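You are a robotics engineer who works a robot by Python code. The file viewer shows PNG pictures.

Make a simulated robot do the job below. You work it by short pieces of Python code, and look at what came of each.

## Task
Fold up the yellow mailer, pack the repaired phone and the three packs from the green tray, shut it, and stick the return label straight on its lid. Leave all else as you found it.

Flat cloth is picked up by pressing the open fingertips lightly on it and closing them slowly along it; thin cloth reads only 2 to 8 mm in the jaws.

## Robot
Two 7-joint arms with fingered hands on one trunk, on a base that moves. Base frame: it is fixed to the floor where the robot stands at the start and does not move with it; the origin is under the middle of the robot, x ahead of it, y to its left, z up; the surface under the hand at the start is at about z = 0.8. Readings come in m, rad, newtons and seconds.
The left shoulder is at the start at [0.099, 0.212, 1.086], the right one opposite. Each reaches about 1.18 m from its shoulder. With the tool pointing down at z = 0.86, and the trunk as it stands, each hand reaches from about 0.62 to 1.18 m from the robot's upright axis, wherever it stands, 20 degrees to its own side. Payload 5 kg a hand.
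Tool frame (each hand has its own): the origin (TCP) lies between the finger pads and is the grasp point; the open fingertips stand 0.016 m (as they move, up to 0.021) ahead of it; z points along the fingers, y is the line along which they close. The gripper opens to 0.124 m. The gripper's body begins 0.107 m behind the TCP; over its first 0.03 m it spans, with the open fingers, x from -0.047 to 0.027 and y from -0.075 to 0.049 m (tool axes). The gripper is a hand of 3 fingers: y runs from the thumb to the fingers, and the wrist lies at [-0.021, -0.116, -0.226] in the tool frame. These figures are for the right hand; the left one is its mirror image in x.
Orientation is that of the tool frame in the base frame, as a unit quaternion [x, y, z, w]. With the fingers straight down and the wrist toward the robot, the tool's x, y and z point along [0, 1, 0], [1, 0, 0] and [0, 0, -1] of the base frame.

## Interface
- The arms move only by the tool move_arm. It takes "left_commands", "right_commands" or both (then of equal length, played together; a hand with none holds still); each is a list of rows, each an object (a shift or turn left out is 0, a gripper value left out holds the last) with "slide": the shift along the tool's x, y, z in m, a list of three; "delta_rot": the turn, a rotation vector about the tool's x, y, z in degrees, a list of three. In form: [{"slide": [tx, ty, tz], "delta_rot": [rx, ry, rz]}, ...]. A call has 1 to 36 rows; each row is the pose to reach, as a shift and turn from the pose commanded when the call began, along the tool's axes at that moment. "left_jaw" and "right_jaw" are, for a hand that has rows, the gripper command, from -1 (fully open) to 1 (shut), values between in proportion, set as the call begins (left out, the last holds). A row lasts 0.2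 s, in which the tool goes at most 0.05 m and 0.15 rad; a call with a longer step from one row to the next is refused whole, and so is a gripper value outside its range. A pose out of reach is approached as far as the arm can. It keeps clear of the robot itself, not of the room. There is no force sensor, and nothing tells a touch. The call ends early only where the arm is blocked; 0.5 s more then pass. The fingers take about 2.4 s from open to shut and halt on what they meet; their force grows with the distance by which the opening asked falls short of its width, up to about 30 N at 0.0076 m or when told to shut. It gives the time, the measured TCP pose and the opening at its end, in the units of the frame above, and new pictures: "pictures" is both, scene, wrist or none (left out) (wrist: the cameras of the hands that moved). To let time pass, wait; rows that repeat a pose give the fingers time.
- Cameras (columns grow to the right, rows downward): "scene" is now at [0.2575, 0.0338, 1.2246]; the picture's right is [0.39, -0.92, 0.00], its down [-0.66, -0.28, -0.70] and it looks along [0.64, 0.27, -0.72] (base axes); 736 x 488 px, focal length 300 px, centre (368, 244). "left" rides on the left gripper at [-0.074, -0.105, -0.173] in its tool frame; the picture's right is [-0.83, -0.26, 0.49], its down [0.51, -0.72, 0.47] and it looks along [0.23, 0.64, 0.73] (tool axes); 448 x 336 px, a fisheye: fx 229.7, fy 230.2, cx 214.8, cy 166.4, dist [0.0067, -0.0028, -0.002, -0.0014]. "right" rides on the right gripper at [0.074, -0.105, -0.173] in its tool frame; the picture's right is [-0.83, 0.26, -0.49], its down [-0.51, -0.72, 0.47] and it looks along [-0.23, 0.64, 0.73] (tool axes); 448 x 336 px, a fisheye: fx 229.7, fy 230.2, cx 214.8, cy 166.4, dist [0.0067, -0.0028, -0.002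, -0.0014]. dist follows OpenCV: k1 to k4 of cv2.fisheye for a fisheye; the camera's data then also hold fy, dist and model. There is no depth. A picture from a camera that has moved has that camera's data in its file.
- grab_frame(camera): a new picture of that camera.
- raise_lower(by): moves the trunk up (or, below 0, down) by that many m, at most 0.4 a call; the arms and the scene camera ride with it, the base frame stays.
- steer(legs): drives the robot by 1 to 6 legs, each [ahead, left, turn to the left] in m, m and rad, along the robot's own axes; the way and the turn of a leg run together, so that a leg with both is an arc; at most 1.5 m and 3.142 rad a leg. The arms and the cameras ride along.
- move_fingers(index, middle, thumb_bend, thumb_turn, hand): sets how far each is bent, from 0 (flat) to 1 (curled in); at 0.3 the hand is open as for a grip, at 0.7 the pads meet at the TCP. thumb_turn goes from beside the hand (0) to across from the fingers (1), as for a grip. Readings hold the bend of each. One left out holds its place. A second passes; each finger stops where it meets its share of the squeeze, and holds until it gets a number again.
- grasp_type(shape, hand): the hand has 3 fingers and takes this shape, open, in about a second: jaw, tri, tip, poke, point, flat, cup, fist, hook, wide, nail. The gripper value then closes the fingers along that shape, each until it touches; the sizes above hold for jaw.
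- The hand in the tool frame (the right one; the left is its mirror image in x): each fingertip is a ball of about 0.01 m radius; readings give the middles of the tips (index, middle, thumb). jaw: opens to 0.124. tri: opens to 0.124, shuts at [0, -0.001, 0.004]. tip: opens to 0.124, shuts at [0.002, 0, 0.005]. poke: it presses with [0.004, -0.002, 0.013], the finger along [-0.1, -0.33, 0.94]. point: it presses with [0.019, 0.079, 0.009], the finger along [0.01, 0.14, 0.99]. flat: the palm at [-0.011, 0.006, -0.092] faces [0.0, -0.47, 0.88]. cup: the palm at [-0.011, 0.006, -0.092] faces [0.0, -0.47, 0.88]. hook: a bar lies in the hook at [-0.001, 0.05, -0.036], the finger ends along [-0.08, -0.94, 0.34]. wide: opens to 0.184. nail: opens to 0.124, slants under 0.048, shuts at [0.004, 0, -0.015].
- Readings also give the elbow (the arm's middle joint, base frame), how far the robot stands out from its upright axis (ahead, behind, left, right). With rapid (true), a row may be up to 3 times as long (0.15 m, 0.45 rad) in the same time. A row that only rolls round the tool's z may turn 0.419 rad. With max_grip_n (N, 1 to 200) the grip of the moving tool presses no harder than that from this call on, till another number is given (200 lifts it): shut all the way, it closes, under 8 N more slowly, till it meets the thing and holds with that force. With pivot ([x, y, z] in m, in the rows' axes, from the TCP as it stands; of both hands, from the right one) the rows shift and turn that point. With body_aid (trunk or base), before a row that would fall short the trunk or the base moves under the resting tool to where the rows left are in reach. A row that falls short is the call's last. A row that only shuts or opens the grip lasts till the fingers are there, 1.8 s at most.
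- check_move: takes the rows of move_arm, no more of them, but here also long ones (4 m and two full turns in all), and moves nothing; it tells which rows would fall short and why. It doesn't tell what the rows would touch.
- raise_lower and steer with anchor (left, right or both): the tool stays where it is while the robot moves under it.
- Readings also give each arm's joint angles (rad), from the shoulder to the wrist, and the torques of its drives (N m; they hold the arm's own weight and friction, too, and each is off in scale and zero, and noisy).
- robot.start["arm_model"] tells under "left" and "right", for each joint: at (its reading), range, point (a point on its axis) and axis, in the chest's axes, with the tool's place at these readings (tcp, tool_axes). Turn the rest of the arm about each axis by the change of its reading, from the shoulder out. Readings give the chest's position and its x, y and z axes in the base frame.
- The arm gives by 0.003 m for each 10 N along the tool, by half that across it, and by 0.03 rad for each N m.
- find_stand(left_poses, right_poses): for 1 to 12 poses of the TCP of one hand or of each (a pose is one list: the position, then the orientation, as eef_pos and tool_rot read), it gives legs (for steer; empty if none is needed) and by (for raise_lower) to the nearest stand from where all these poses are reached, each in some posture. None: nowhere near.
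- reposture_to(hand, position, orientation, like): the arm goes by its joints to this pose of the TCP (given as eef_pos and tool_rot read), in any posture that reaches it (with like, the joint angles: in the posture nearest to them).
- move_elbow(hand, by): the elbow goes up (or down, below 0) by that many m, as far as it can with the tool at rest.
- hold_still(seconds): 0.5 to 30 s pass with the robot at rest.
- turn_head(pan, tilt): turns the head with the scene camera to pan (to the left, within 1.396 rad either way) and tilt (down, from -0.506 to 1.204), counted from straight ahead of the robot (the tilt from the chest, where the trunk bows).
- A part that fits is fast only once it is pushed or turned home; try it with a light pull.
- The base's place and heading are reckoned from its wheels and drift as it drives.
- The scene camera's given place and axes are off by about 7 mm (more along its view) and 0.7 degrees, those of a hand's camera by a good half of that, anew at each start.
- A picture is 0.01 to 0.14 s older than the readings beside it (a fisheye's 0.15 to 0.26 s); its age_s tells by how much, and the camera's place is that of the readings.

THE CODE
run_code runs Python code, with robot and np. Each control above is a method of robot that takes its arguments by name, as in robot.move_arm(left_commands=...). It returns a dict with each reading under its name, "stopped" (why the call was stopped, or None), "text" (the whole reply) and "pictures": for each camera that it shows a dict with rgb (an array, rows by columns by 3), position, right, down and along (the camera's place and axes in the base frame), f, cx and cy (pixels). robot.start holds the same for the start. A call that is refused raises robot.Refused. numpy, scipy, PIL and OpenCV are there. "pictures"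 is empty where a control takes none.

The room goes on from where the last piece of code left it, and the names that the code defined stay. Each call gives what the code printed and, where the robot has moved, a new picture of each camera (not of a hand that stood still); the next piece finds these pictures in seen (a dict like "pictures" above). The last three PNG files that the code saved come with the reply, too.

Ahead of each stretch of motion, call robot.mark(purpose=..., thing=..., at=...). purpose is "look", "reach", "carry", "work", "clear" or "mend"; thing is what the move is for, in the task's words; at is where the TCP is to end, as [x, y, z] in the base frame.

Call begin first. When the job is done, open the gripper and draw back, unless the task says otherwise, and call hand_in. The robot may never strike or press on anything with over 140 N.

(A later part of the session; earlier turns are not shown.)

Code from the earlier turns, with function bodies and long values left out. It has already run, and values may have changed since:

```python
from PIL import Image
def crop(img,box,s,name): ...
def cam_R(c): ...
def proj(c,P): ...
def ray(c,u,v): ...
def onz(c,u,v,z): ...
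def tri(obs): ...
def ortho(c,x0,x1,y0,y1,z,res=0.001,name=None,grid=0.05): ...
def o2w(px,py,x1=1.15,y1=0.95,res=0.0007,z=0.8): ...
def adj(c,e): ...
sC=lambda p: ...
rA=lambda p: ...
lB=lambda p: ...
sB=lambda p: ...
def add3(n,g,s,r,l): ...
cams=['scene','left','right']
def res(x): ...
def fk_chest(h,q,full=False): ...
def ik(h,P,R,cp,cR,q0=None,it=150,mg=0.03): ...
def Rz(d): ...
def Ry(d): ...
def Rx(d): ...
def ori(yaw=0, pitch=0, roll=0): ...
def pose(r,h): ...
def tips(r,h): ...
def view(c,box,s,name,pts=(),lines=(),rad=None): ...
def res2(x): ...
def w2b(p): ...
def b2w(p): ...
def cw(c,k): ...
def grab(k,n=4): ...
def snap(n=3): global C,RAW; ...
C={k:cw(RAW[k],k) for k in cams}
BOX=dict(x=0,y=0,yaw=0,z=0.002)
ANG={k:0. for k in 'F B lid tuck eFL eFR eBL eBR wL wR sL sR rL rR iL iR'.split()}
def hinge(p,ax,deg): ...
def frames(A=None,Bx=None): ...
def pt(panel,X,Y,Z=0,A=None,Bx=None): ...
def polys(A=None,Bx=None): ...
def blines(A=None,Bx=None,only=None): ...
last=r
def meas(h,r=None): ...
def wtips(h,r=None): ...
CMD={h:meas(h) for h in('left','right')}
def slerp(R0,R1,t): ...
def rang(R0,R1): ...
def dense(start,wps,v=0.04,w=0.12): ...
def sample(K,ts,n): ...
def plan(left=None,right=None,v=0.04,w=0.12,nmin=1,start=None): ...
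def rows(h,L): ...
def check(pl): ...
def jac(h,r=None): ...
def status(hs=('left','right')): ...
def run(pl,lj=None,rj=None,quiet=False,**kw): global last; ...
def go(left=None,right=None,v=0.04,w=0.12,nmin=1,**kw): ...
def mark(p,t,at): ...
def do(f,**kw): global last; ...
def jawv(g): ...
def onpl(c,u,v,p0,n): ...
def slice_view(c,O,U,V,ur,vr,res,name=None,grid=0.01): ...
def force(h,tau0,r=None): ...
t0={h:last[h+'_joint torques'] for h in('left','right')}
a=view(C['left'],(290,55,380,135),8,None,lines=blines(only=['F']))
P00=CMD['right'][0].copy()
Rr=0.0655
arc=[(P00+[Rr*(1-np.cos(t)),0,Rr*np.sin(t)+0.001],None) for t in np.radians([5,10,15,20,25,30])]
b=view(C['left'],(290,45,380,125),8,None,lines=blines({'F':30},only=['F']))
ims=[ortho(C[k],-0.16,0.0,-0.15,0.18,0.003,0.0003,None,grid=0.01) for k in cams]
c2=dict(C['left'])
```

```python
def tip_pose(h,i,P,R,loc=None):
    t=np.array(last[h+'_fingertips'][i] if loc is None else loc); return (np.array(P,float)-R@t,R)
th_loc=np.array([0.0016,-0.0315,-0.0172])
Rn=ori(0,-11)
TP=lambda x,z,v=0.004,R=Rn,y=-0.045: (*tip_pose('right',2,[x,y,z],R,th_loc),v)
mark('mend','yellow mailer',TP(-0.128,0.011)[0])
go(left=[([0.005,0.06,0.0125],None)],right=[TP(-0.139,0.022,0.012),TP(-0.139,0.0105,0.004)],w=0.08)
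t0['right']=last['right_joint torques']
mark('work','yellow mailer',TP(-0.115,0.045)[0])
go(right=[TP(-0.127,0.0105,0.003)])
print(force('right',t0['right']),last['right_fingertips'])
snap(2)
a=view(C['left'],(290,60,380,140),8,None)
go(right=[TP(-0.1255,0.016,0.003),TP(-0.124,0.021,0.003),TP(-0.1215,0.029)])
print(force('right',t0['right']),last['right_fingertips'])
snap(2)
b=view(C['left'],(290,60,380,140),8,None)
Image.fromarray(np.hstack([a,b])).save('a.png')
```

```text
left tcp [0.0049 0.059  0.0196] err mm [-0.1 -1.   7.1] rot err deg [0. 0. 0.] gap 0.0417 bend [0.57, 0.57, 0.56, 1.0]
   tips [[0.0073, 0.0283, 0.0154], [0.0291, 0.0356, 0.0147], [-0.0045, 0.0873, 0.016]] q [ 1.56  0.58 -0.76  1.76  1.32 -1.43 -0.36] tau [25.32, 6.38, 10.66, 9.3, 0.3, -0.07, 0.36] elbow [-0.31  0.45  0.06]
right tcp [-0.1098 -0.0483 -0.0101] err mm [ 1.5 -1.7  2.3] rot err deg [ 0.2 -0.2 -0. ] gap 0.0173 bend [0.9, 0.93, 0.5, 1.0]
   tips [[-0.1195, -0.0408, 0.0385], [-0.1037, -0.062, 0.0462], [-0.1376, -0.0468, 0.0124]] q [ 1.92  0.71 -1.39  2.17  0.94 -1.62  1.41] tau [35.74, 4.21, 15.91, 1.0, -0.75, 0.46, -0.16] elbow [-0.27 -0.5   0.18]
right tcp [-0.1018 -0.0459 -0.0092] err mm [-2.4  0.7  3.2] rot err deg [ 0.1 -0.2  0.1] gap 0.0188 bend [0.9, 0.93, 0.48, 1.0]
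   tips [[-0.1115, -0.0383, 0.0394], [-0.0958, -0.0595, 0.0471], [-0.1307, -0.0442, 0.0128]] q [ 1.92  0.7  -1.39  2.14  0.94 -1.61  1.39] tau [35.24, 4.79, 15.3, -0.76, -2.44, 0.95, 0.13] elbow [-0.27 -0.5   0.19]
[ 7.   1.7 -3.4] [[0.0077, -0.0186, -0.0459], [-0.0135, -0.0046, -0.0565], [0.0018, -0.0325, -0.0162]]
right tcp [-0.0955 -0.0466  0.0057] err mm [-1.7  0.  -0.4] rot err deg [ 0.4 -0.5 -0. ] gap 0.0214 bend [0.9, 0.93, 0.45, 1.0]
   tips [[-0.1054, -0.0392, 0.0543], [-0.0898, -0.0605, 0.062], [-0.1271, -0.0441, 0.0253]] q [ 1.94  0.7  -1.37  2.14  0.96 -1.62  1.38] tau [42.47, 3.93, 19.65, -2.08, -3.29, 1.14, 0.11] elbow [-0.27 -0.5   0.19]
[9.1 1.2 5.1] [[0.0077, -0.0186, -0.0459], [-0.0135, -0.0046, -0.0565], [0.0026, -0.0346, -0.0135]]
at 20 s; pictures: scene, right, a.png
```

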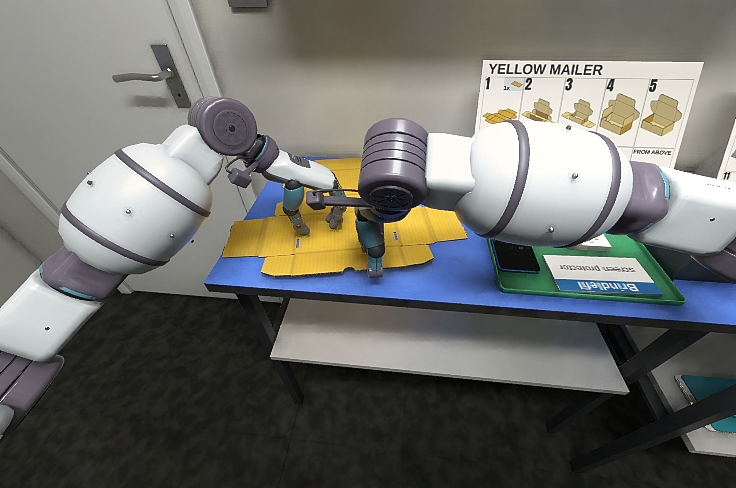

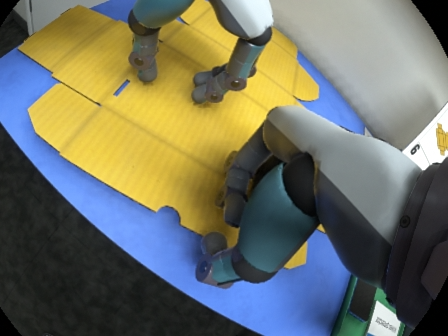

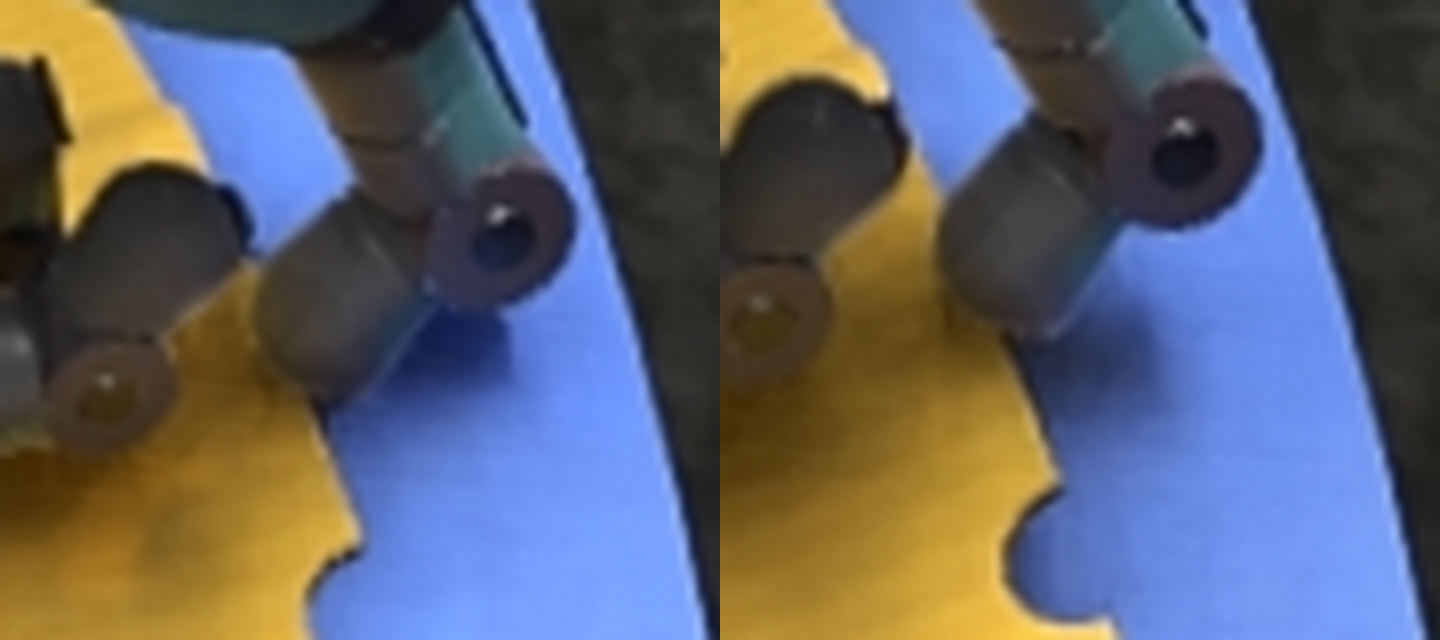

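```python
snap(4)
BOX.update(x=0.003,y=0,yaw=1.5,z=0.003)
view(C['scene'],(210,180,480,300),5,'a.png',lines=blines({'F':10}))
view(C['left'],(170,20,400,336),4,'b.png',lines=blines({'F':10}))
view(C['right'],(10,0,330,290),4,'c.png',lines=blines({'F':10}));
```

```text
at 20 s; pictures: a.png, b.png, c.png
```

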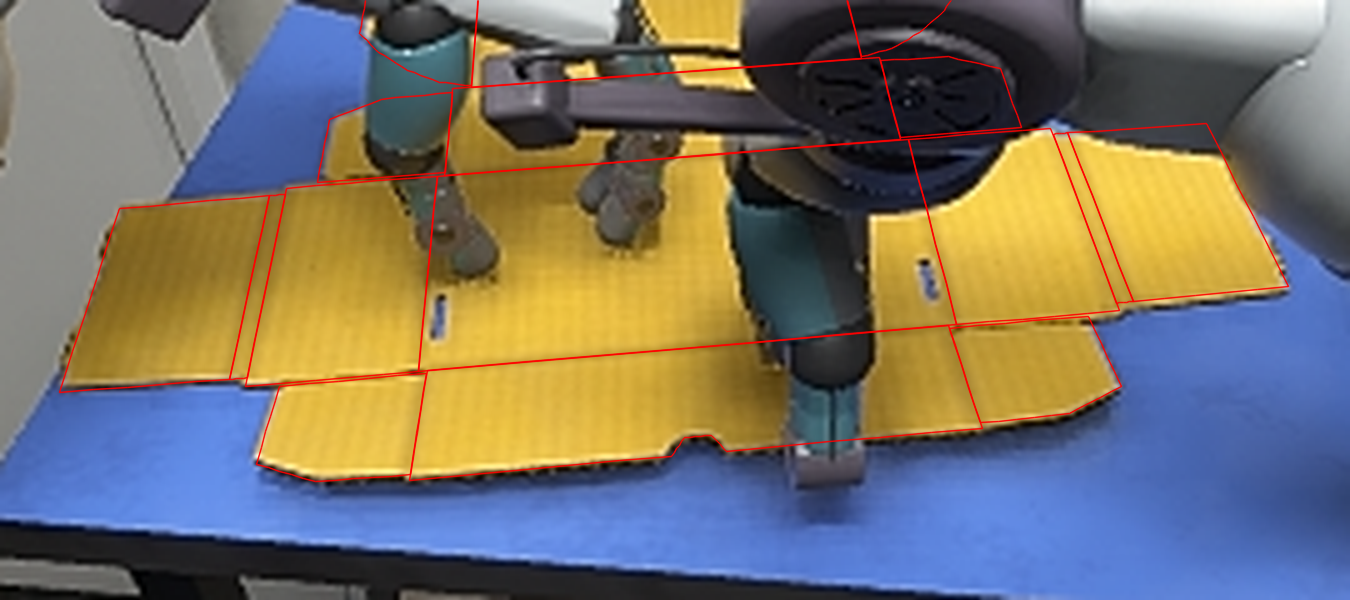

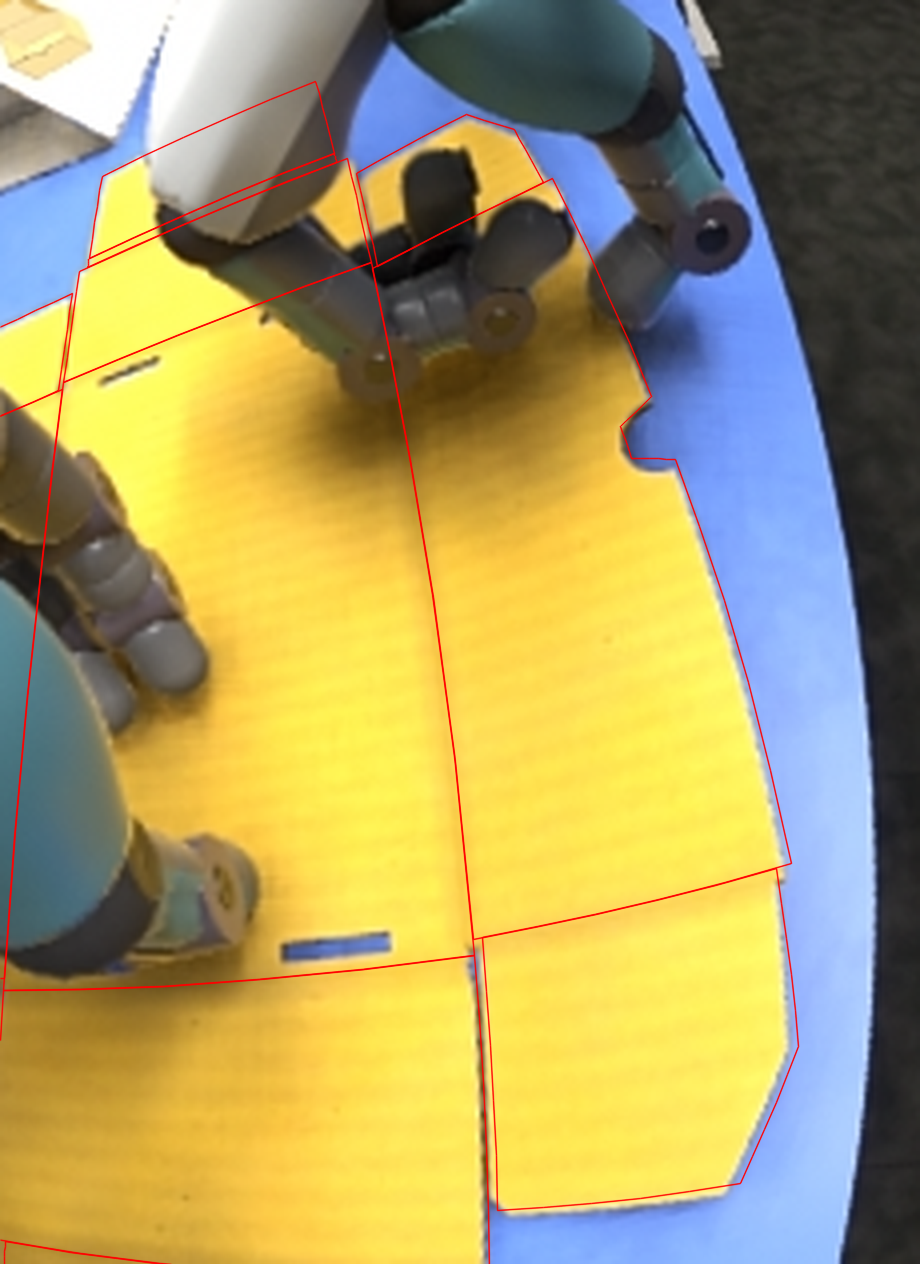

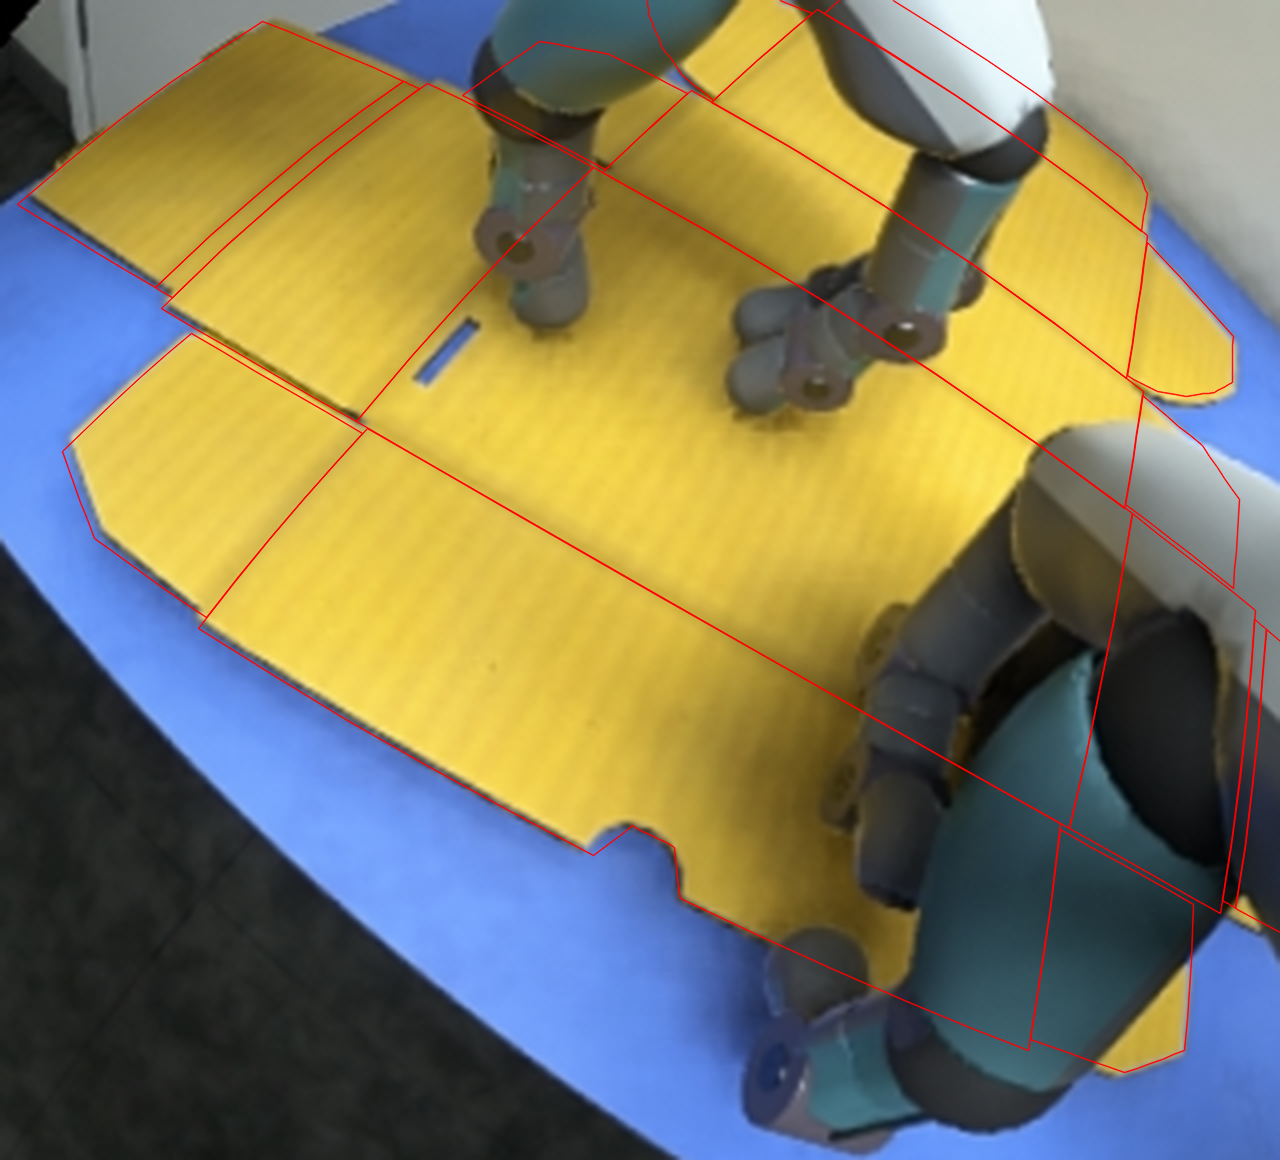

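```python
cx,cz=-0.0565,0.0025
def arcF(th,pre=0.0045,lead=0.002):
    t=np.radians(th); e=np.array([-np.cos(t),np.sin(t)]); n=np.array([np.sin(t),np.cos(t)])
    p=np.array([cx,cz])+(0.067-pre)*e+lead*n+[-0.0045,0.011]
    return p
print(arcF(10))
mark('work','yellow mailer',TP(*arcF(110))[0])
go(right=[TP(*arcF(t),0.008) for t in (20,30,40,50,60)])
print(force('right',t0['right']),last['right_fingertips'])
snap(2)
view(C['left'],(200,0,400,200),5,'a.png',lines=blines({'F':60},only=['F','eFR']));
```

```text
[-0.1222  0.0263]
right tcp [-0.0658 -0.0458  0.0512] err mm [-2.9  0.8  5.5] rot err deg [ 0.3 -0.1  0.1] gap 0.0202 bend [0.9, 0.93, 0.45, 1.0]
   tips [[-0.0754, -0.0384, 0.0998], [-0.0596, -0.0596, 0.1075], [-0.0964, -0.0435, 0.0725]] q [ 2.    0.68 -1.32  2.06  1.04 -1.64  1.31] tau [36.07, 4.52, 14.75, -3.04, -2.7, 0.88, 0.04] elbow [-0.25 -0.49  0.22]
[ 9.6  0.9 -4.9] [[0.0077, -0.0186, -0.0459], [-0.0135, -0.0046, -0.0565], [0.0025, -0.0341, -0.0151]]
at 22 s; pictures: scene, right, a.png
```

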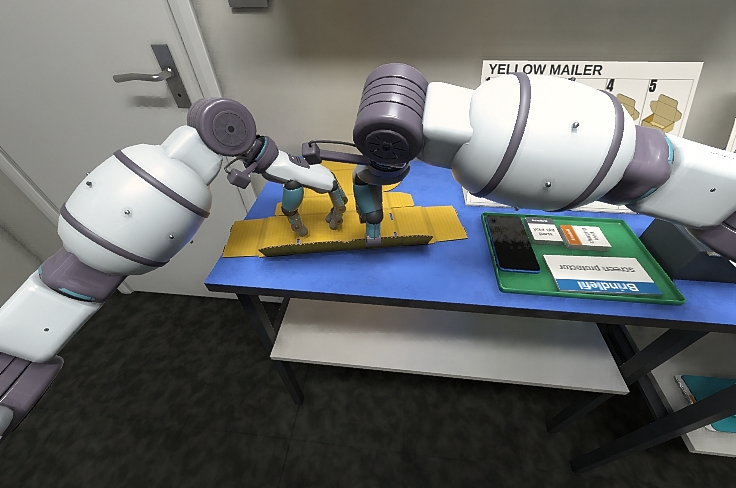

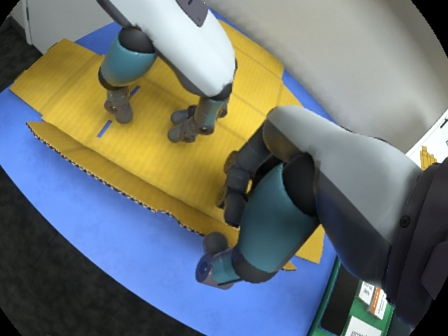

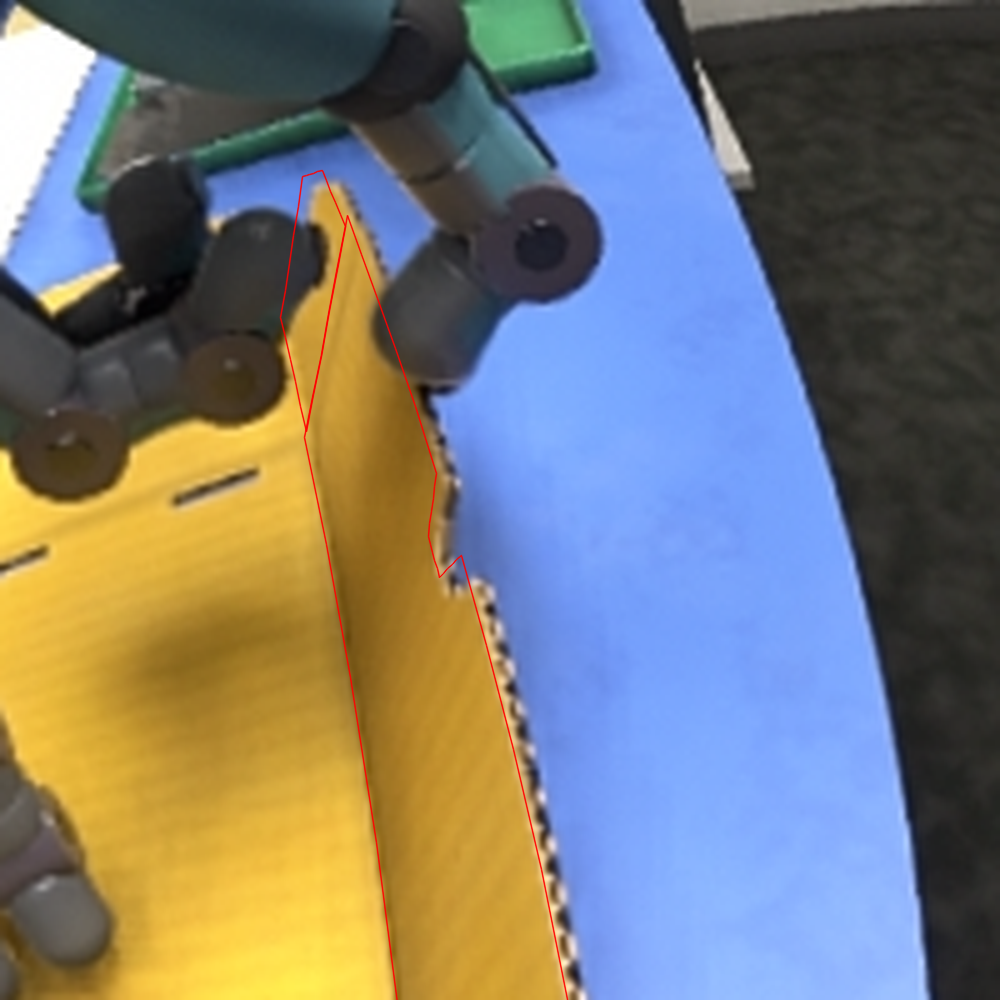

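```python
go(right=[TP(*arcF(t,0.001,0.003),0.01) for t in (70,80,90,100,110)])
print(force('right',t0['right']),last['right_fingertips'])
snap(2)
a=view(C['left'],(170,0,370,300),3,None,lines=blines({'F':110},only=['F','eFR','eFL']))
p=arcF(110)
mark('clear','yellow mailer',TP(p[0]-0.01,p[1]+0.03)[0])
go(right=[TP(p[0]-0.01,p[1]+0.03,0.012)])
snap(2)
b=view(C['left'],(170,0,370,300),3,None,lines=blines({'F':90},only=['F','eFR','eFL']))
Image.fromarray(np.hstack([a,b])).save('a.png')
```

```text
right tcp [-0.0045 -0.0479  0.0501] err mm [ 3.4 -1.3 -1.5] rot err deg [ 0.3 -0.2  0.1] gap 0.0178 bend [0.9, 0.93, 0.5, 1.0]
   tips [[-0.0142, -0.0405, 0.0987], [0.0016, -0.0617, 0.1064], [-0.0317, -0.045, 0.0717]] q [ 2.02  0.64 -1.33  1.91  1.04 -1.59  1.21] tau [41.65, 2.1, 18.3, 1.53, -0.65, 0.55, 0.01] elbow [-0.24 -0.47  0.22]
[-1.6  0.6  6.5] [[0.0077, -0.0186, -0.0459], [-0.0135, -0.0046, -0.0565], [0.0031, -0.0307, -0.0161]]
right tcp [-0.0186 -0.0479  0.0784] err mm [ 1.5 -1.3 -0.3] rot err deg [ 0.3 -0.2  0.1] gap 0.0178 bend [0.9, 0.93, 0.5, 1.0]
   tips [[-0.0283, -0.0405, 0.127], [-0.0125, -0.0617, 0.1347], [-0.0457, -0.045, 0.1]] q [ 2.05  0.64 -1.31  1.94  1.08 -1.62  1.23] tau [41.22, 2.81, 18.38, 0.08, -0.67, 0.54, -0.11] elbow [-0.24 -0.48  0.24]
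at 25 s; pictures: scene, right, left, a.png
```

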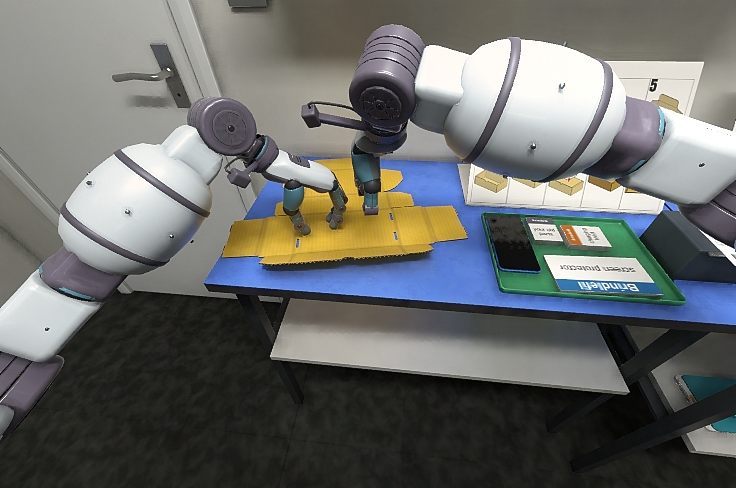

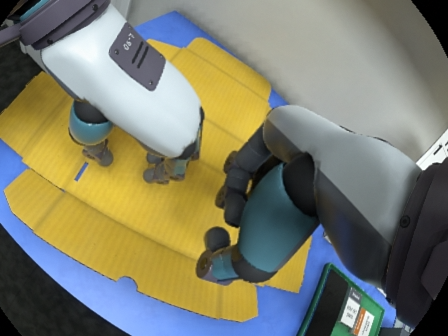

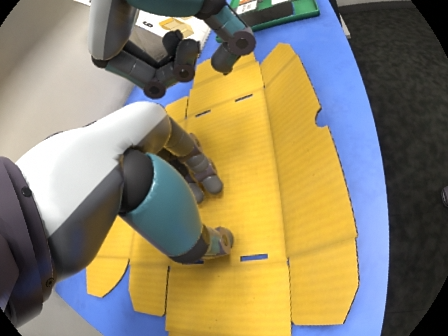

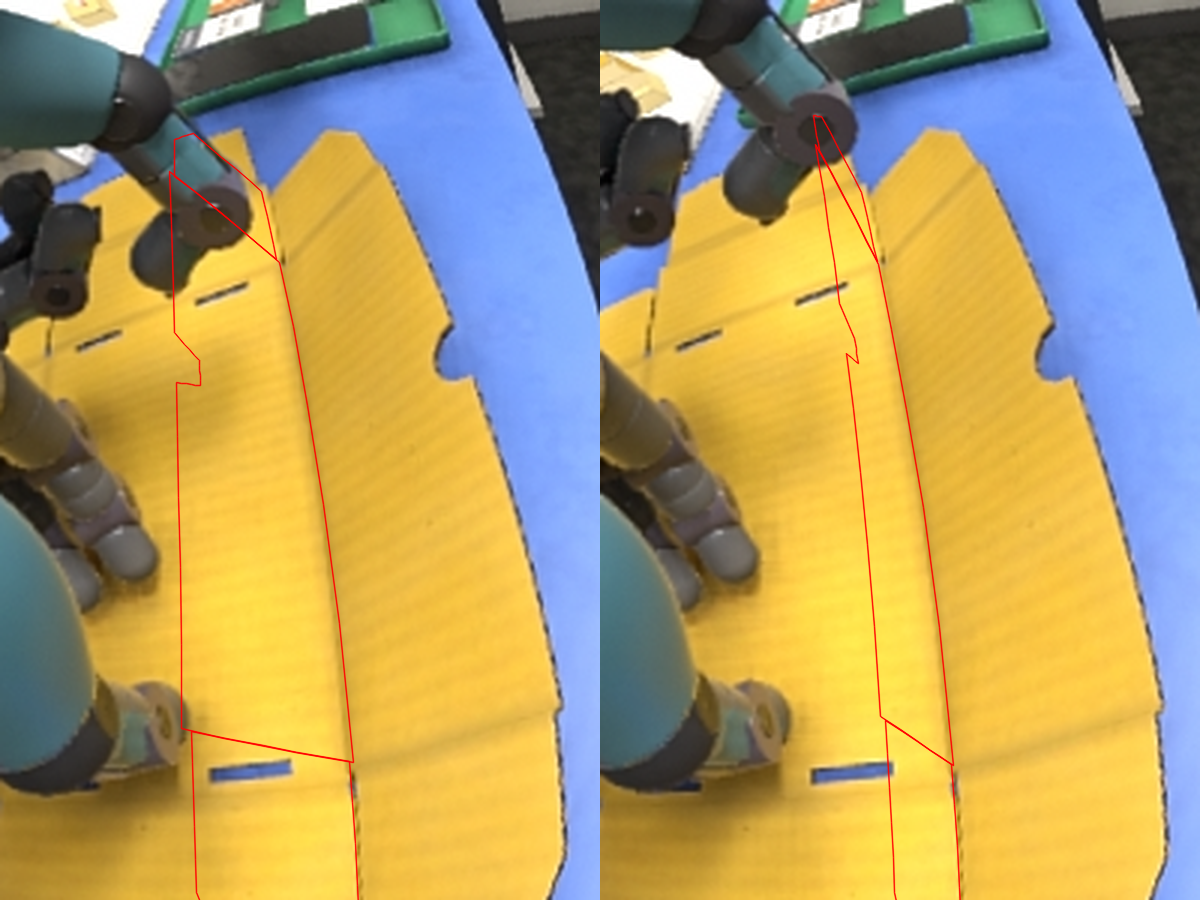

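```python
from scipy.ndimage import map_coordinates, gaussian_filter
from scipy.optimize import minimize
def grads(c,sig=0.8):
    key='g%.1f'%sig
    if key not in c:
        im=np.log(c['rgb'].astype(float)+25)
        c[key]=[np.stack([gaussian_filter(im[...,k],sig,order=o) for k in range(3)]) for o in((0,1),(1,0))]
    return c[key]
def edge_score(c,L,sig=0.8):
    A=np.array([l[0] for l in L]);B=np.array([l[1] for l in L]); n=np.maximum(1,(np.linalg.norm(B-A,axis=1)/0.004).round().astype(int))
    idx=np.repeat(np.arange(len(L)),n); f=np.concatenate([(np.arange(k)+.5)/k for k in n])
    P=A[idx]+f[:,None]*(B-A)[idx]; u=proj(c,P); t=proj(c,P+1e-3*(B-A)[idx])-u; t/=np.linalg.norm(t,axis=1,keepdims=True)+1e-12
    gx,gy=grads(c,sig); co=[u[:,1]-.5,u[:,0]-.5]
    g=np.array([map_coordinates(gx[k],co,order=1)*-t[:,1]+map_coordinates(gy[k],co,order=1)*t[:,0] for k in range(3)])
    return np.sum(np.tanh(np.linalg.norm(g,axis=0)*sig*3))
def split(d):
    A={k:v for k,v in d.items() if k in ANG}; Bx={k:v for k,v in d.items() if k not in ANG}; return A,Bx
def score(d,only,ks,sig=0.8):
    L=blines(*split(d),only=only); return sum(edge_score(C[k],L,sig) for k in ks)
def scan(p,only,ks=None,rng=(-10,150),st=1):
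    xs=np.arange(rng[0],rng[1],st); out={}
    for k in ks or cams:
        s=np.array([score({p:x},only,[k]) for x in xs]); i=s.argmax(); out[k]=(float(xs[i]),round(float(s[i]-np.median(s)),1))
    return out
def fit(ps,only=None,ks=None,sigs=(1.5,0.8),upd=True):
    ks=ks or cams; cur=lambda p: ANG[p] if p in ANG else BOX.get(p,0)
    sc=np.array([3. if p in ANG else (1. if p in('yaw','pitch','roll') else 0.002) for p in ps]); x=np.array([cur(p) for p in ps])/sc
    for sg in sigs:
        x=minimize(lambda x:-score(dict(zip(ps,x*sc)),only,ks,sg),x,method='Nelder-Mead',options=dict(initial_simplex=np.vstack([x,x+np.eye(len(x))*sg/1.5]),xatol=.03,fatol=.03)).x
    d={p:round(float(v),4) for p,v in zip(ps,x*sc)}
    if upd: A,Bx=split(d); ANG.update(A); BOX.update(Bx)
    return d
print(scan('F',['F','eFL','eFR']))
ANG['F']=28
print(fit(['x','y','yaw','F']))
def show(boxes=None,only=None,lines=True,s=None):
    bx={'scene':(200,90,500,310),'left':(0,0,448,336),'right':(0,0,448,336)}; bx.update(boxes or {})
    for k,n in zip(cams,'abc'):
        b=bx[k]; view(C[k],b,s or max(2,int(1300/max(b[2]-b[0],(b[3]-b[1])*1.15))),n+'.png',lines=blines(only=only) if lines else ())
show()
```

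```text
{'scene': (31.0, 78.4), 'left': (31.0, 50.4), 'right': (29.0, 41.9)}
{'x': 0.0038, 'y': -0.001, 'yaw': 1.0599, 'F': 30.2255}
at 25 s; pictures: a.png, b.png, c.png
```

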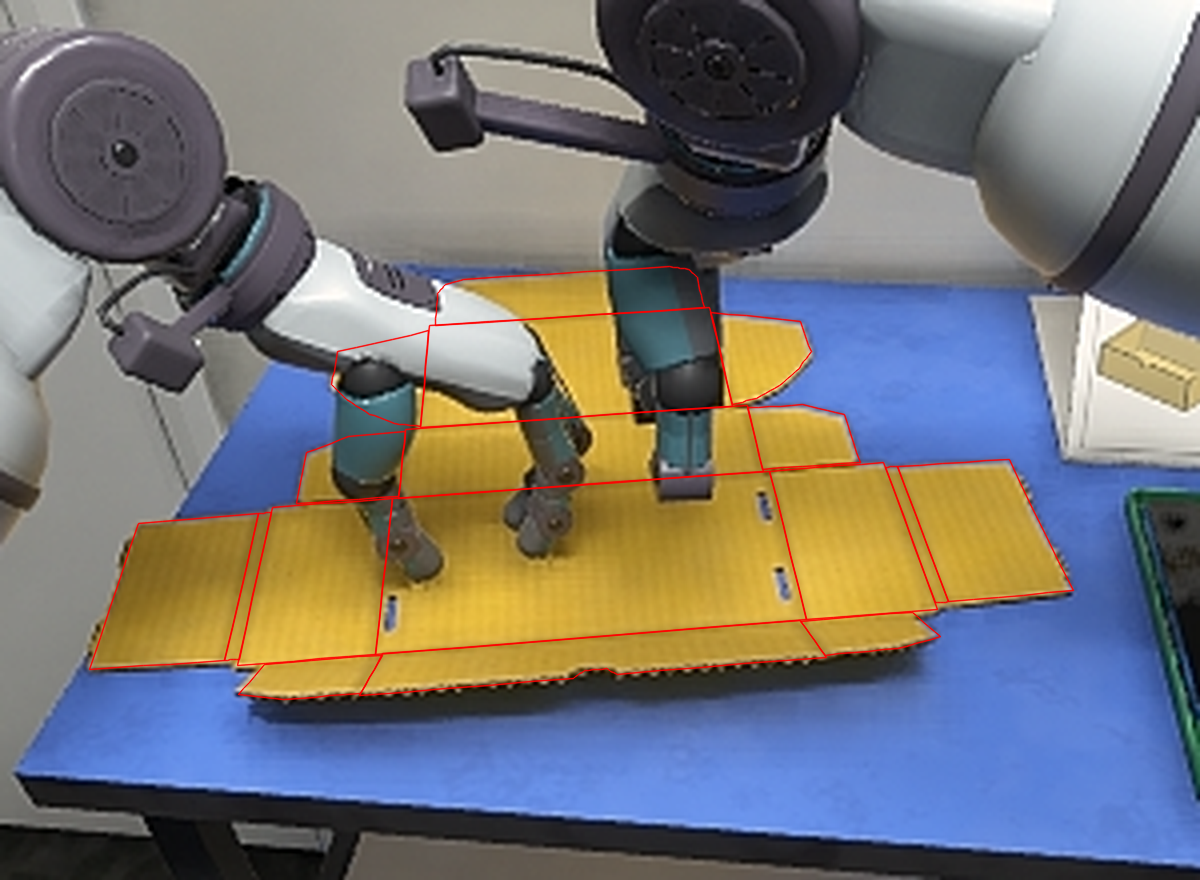

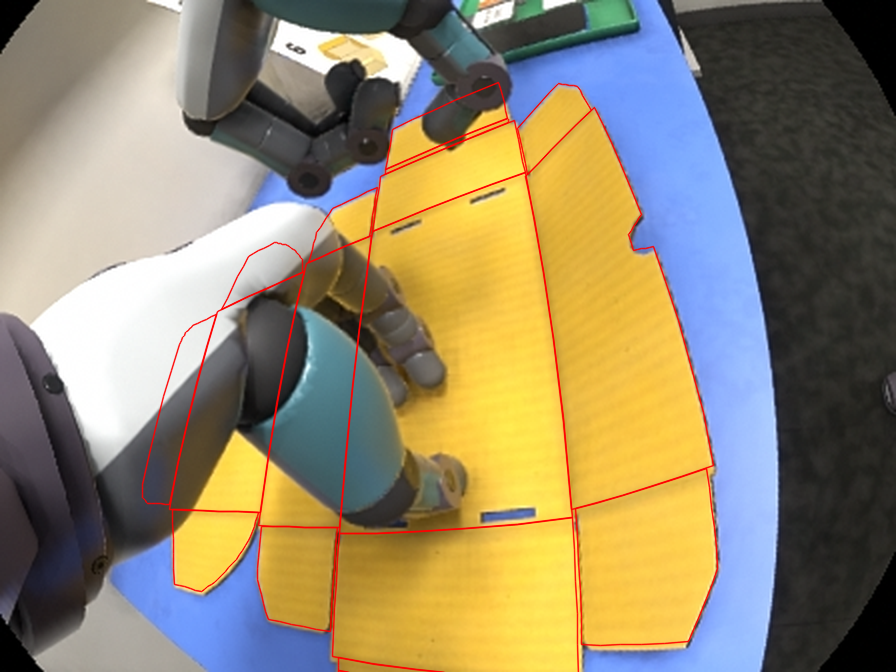

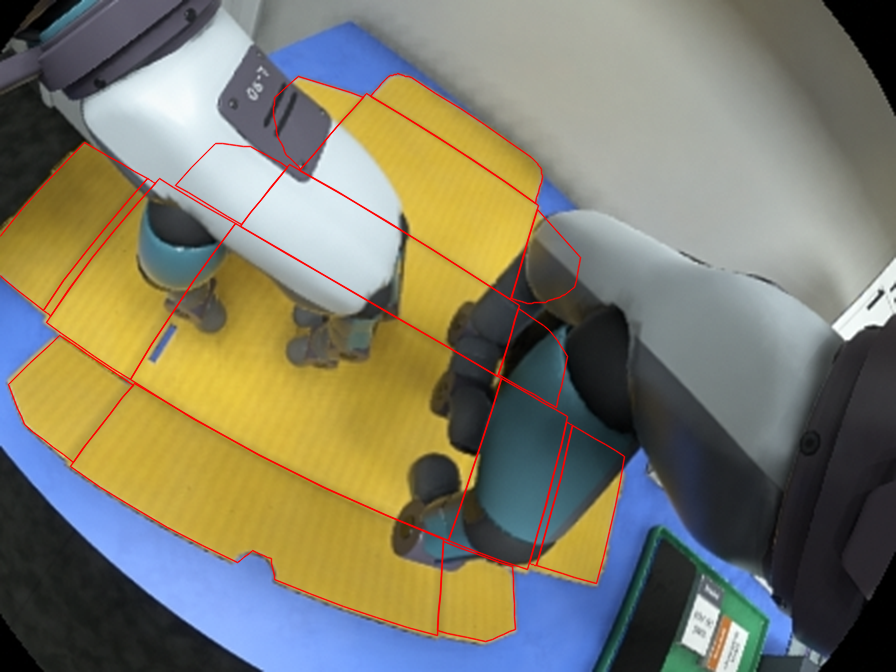

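```python
thJ=np.array([0.0005,-0.0719,0.0016])
def TH(P,R,v=0.04,loc=thJ): return (np.array(P,float)-R@loc,R,v)
Rp=ori(0,55)
RL=ori(-100)
pl=plan(left=[([0.015,0.06,0.045],None,0.015),([0.09,0.07,0.042],RL,0.02),([0.1,0.07,0.025],RL,0.008),([0.1,0.07,0.0135],RL,0.004)],
        right=[TH([-0.15,-0.04,0.085],ori(0,25)),TH([-0.15,-0.04,0.03],Rp,0.02),TH([-0.125,-0.04,0.018],Rp,0.012)])
bx,bz=0.0653,0.002
def arcB(ph,r=0.155): t=np.radians(ph); return [bx-r*np.cos(t),-0.04,bz+r*np.sin(t)]
check(pl)
check(plan(right=[TH(arcB(80),Rp)]))
mark('reach','yellow mailer',pl['right'][-1][0])
do('grasp_type',shape='jaw',hand='right')
run(pl,lj=jawv(0.025),rj=-1)
snap(2); print(fit(['x','y','yaw','F'])); show()
```

```text
every row is in reach
left fingertips at the last pose, as now bent (base frame): [[0.71, 0.604, 0.808], [0.733, 0.609, 0.808], [0.705, 0.663, 0.81]]
right fingertips at the last pose, as now bent (base frame): [[0.539, 0.448, 0.888], [0.547, 0.429, 0.906], [0.557, 0.451, 0.861]]
every row is in reach
right fingertips at the last pose, as now bent (base frame): [[0.688, 0.513, 1.025], [0.697, 0.494, 1.043], [0.707, 0.516, 0.998]]
left tcp [0.0988 0.0711 0.0193] err mm [-1.2  1.1  5.8] rot err deg [0.3 0.  0.3] gap 0.0249 bend [0.62, 0.62, 0.62, 1.0]
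   tips [[0.0869, 0.0502, 0.0146], [0.1095, 0.0468, 0.0147], [0.103, 0.094, 0.016]] q [ 1.76  0.4  -0.81  1.21  1.55 -1.64 -1.08] tau [31.06, 1.78, 9.66, 9.24, 0.33, 0.09, 0.24] elbow [-0.24  0.37  0.12]
right tcp [-0.0823 -0.0411  0.0777] err mm [ 2.8 -0.6 -0.1] rot err deg [ 0.  -0.1  0.1] gap 0.1169 bend [0.3, 0.3, 0.33, 0.97]
   tips [[-0.0379, -0.032, 0.1336], [-0.0365, -0.0572, 0.135], [-0.1212, -0.0413, 0.0173]] q [ 1.93  0.7  -1.81  2.42 -0.46 -1.78  1.67] tau [32.25, 3.48, 14.18, 6.36, -1.73, -0.09, -0.05] elbow [-0.27 -0.5   0.17]
{'x': 0.0036, 'y': -0.0011, 'yaw': 1.0344, 'F': 31.7642}
at 31 s; pictures: scene, right, left, a.png, b.png, c.png
```

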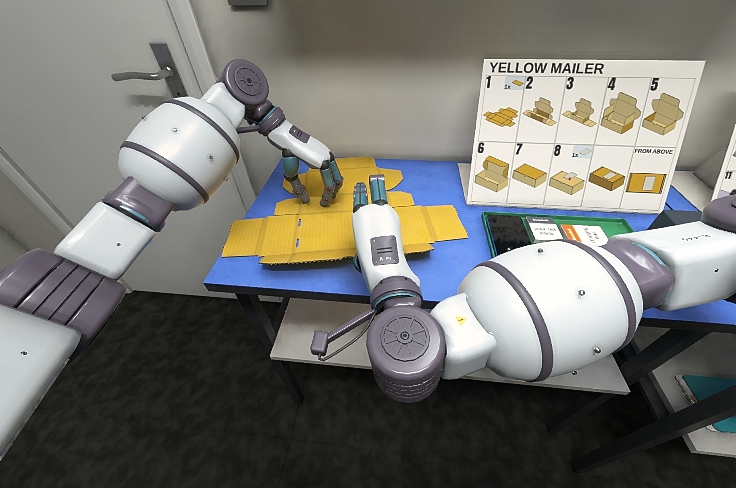

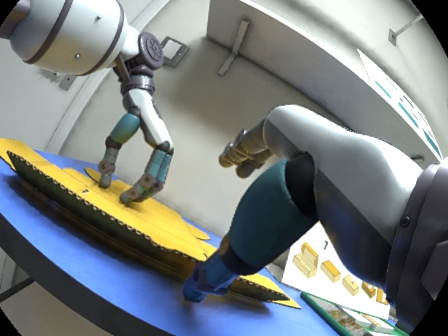

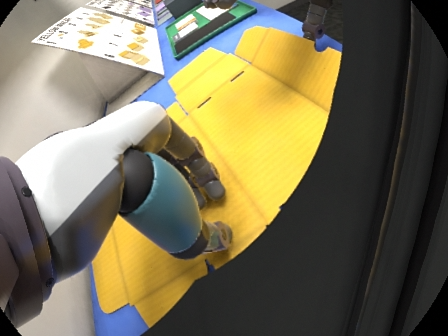

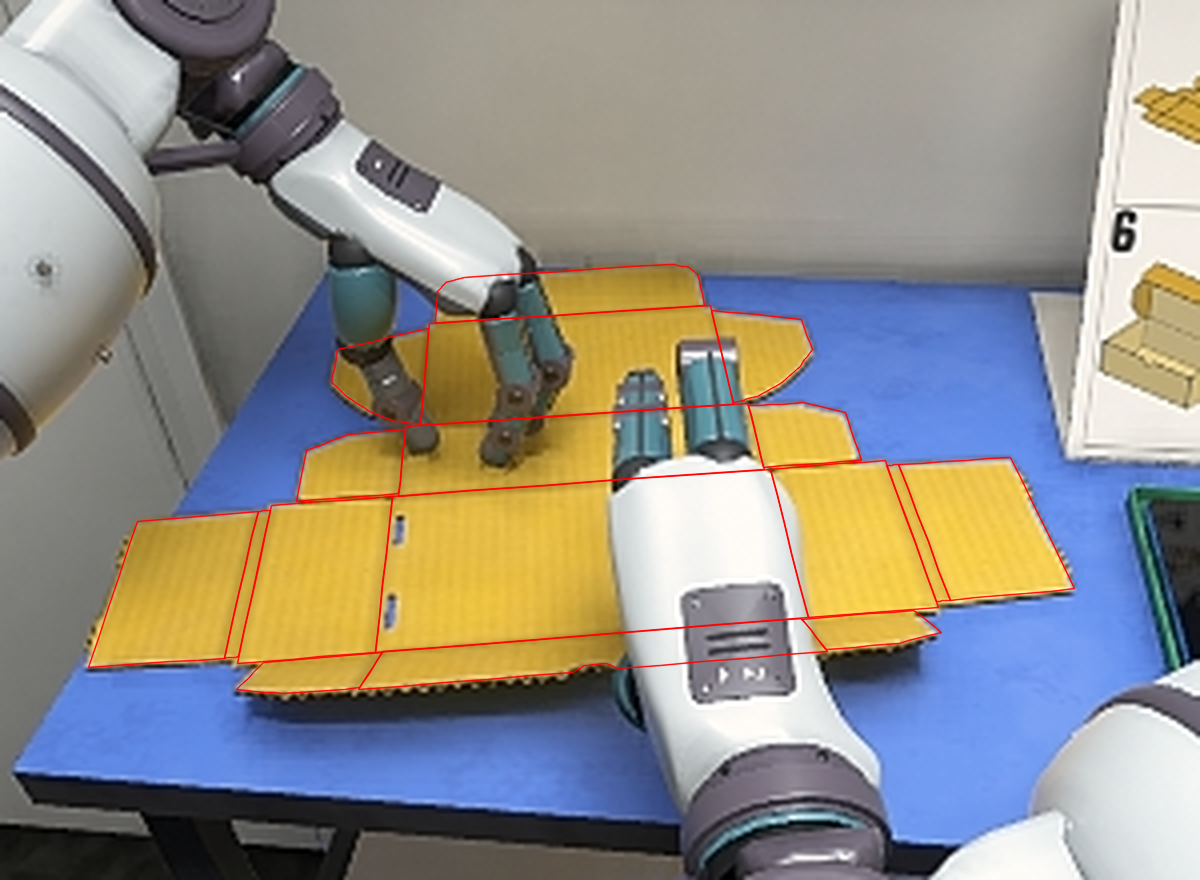

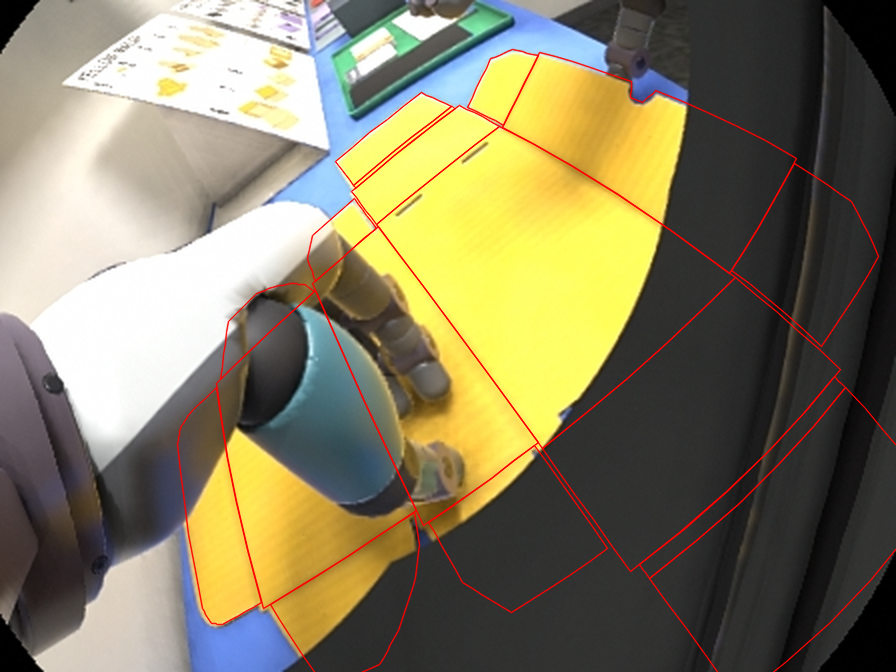

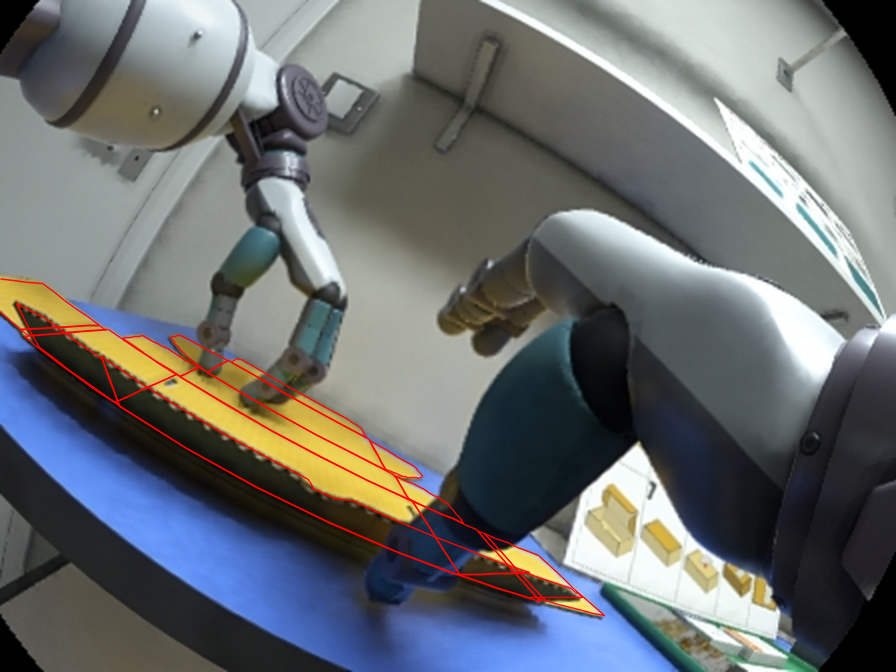

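```python
nw=Rz(-10.5)@[1,0,0]
for g in (0.0,0.03,0.06):
    pw=np.array([0.345,0.172,0])+g*nw
    s0=onpl(C['right'],207,37.5,pw,nw); print(g,s0,onz(C['right'],300,20,s0[2]),onz(C['right'],420,122,s0[2]))
mark('work','yellow mailer',TH(arcB(80),Rp)[0])
t0['right']=last['right_joint torques']
go(right=[TH([-0.1,-0.04,0.018],Rp,0.012)]+[TH(arcB(p,r),Rp,0.02) for p,r in((12,.16),(20,.157),(30,.155),(40,.155),(50,.155))])
print(force('right',t0['right']),last['right_fingertips'])
snap(2); show(lines=False)
```

```text
0.0 [0.3333 0.1086 0.485 ] [ 0.053  -0.0492  0.485 ] [-0.0209 -0.4302  0.485 ]
0.03 [0.3645 0.1124 0.5046] [ 0.0701 -0.0534  0.5046] [-0.0075 -0.4536  0.5046]
0.06 [0.3957 0.1161 0.5243] [ 0.0872 -0.0576  0.5243] [ 0.006  -0.4769  0.5243]
right tcp [ 0.0046 -0.0402  0.1792] err mm [-1.   0.3 -1.4] rot err deg [-0.  0.  0.] gap 0.1168 bend [0.3, 0.3, 0.34, 0.97]
   tips [[0.0491, -0.0311, 0.235], [0.0505, -0.0563, 0.2365], [-0.033, -0.0404, 0.1193]] q [ 2.09  0.72 -1.64  2.31 -0.19 -1.61  1.61] tau [37.24, 2.92, 17.17, 1.53, -2.2, -0.29, -0.04] elbow [-0.26 -0.5   0.24]
[10.9  1.2  1.7] [[0.0091, 0.0712, 0.0044], [-0.0161, 0.0732, 0.0047], [-0.0002, -0.0706, 0.0036]]
at 35 s; pictures: scene, right, a.png, b.png, c.png
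```

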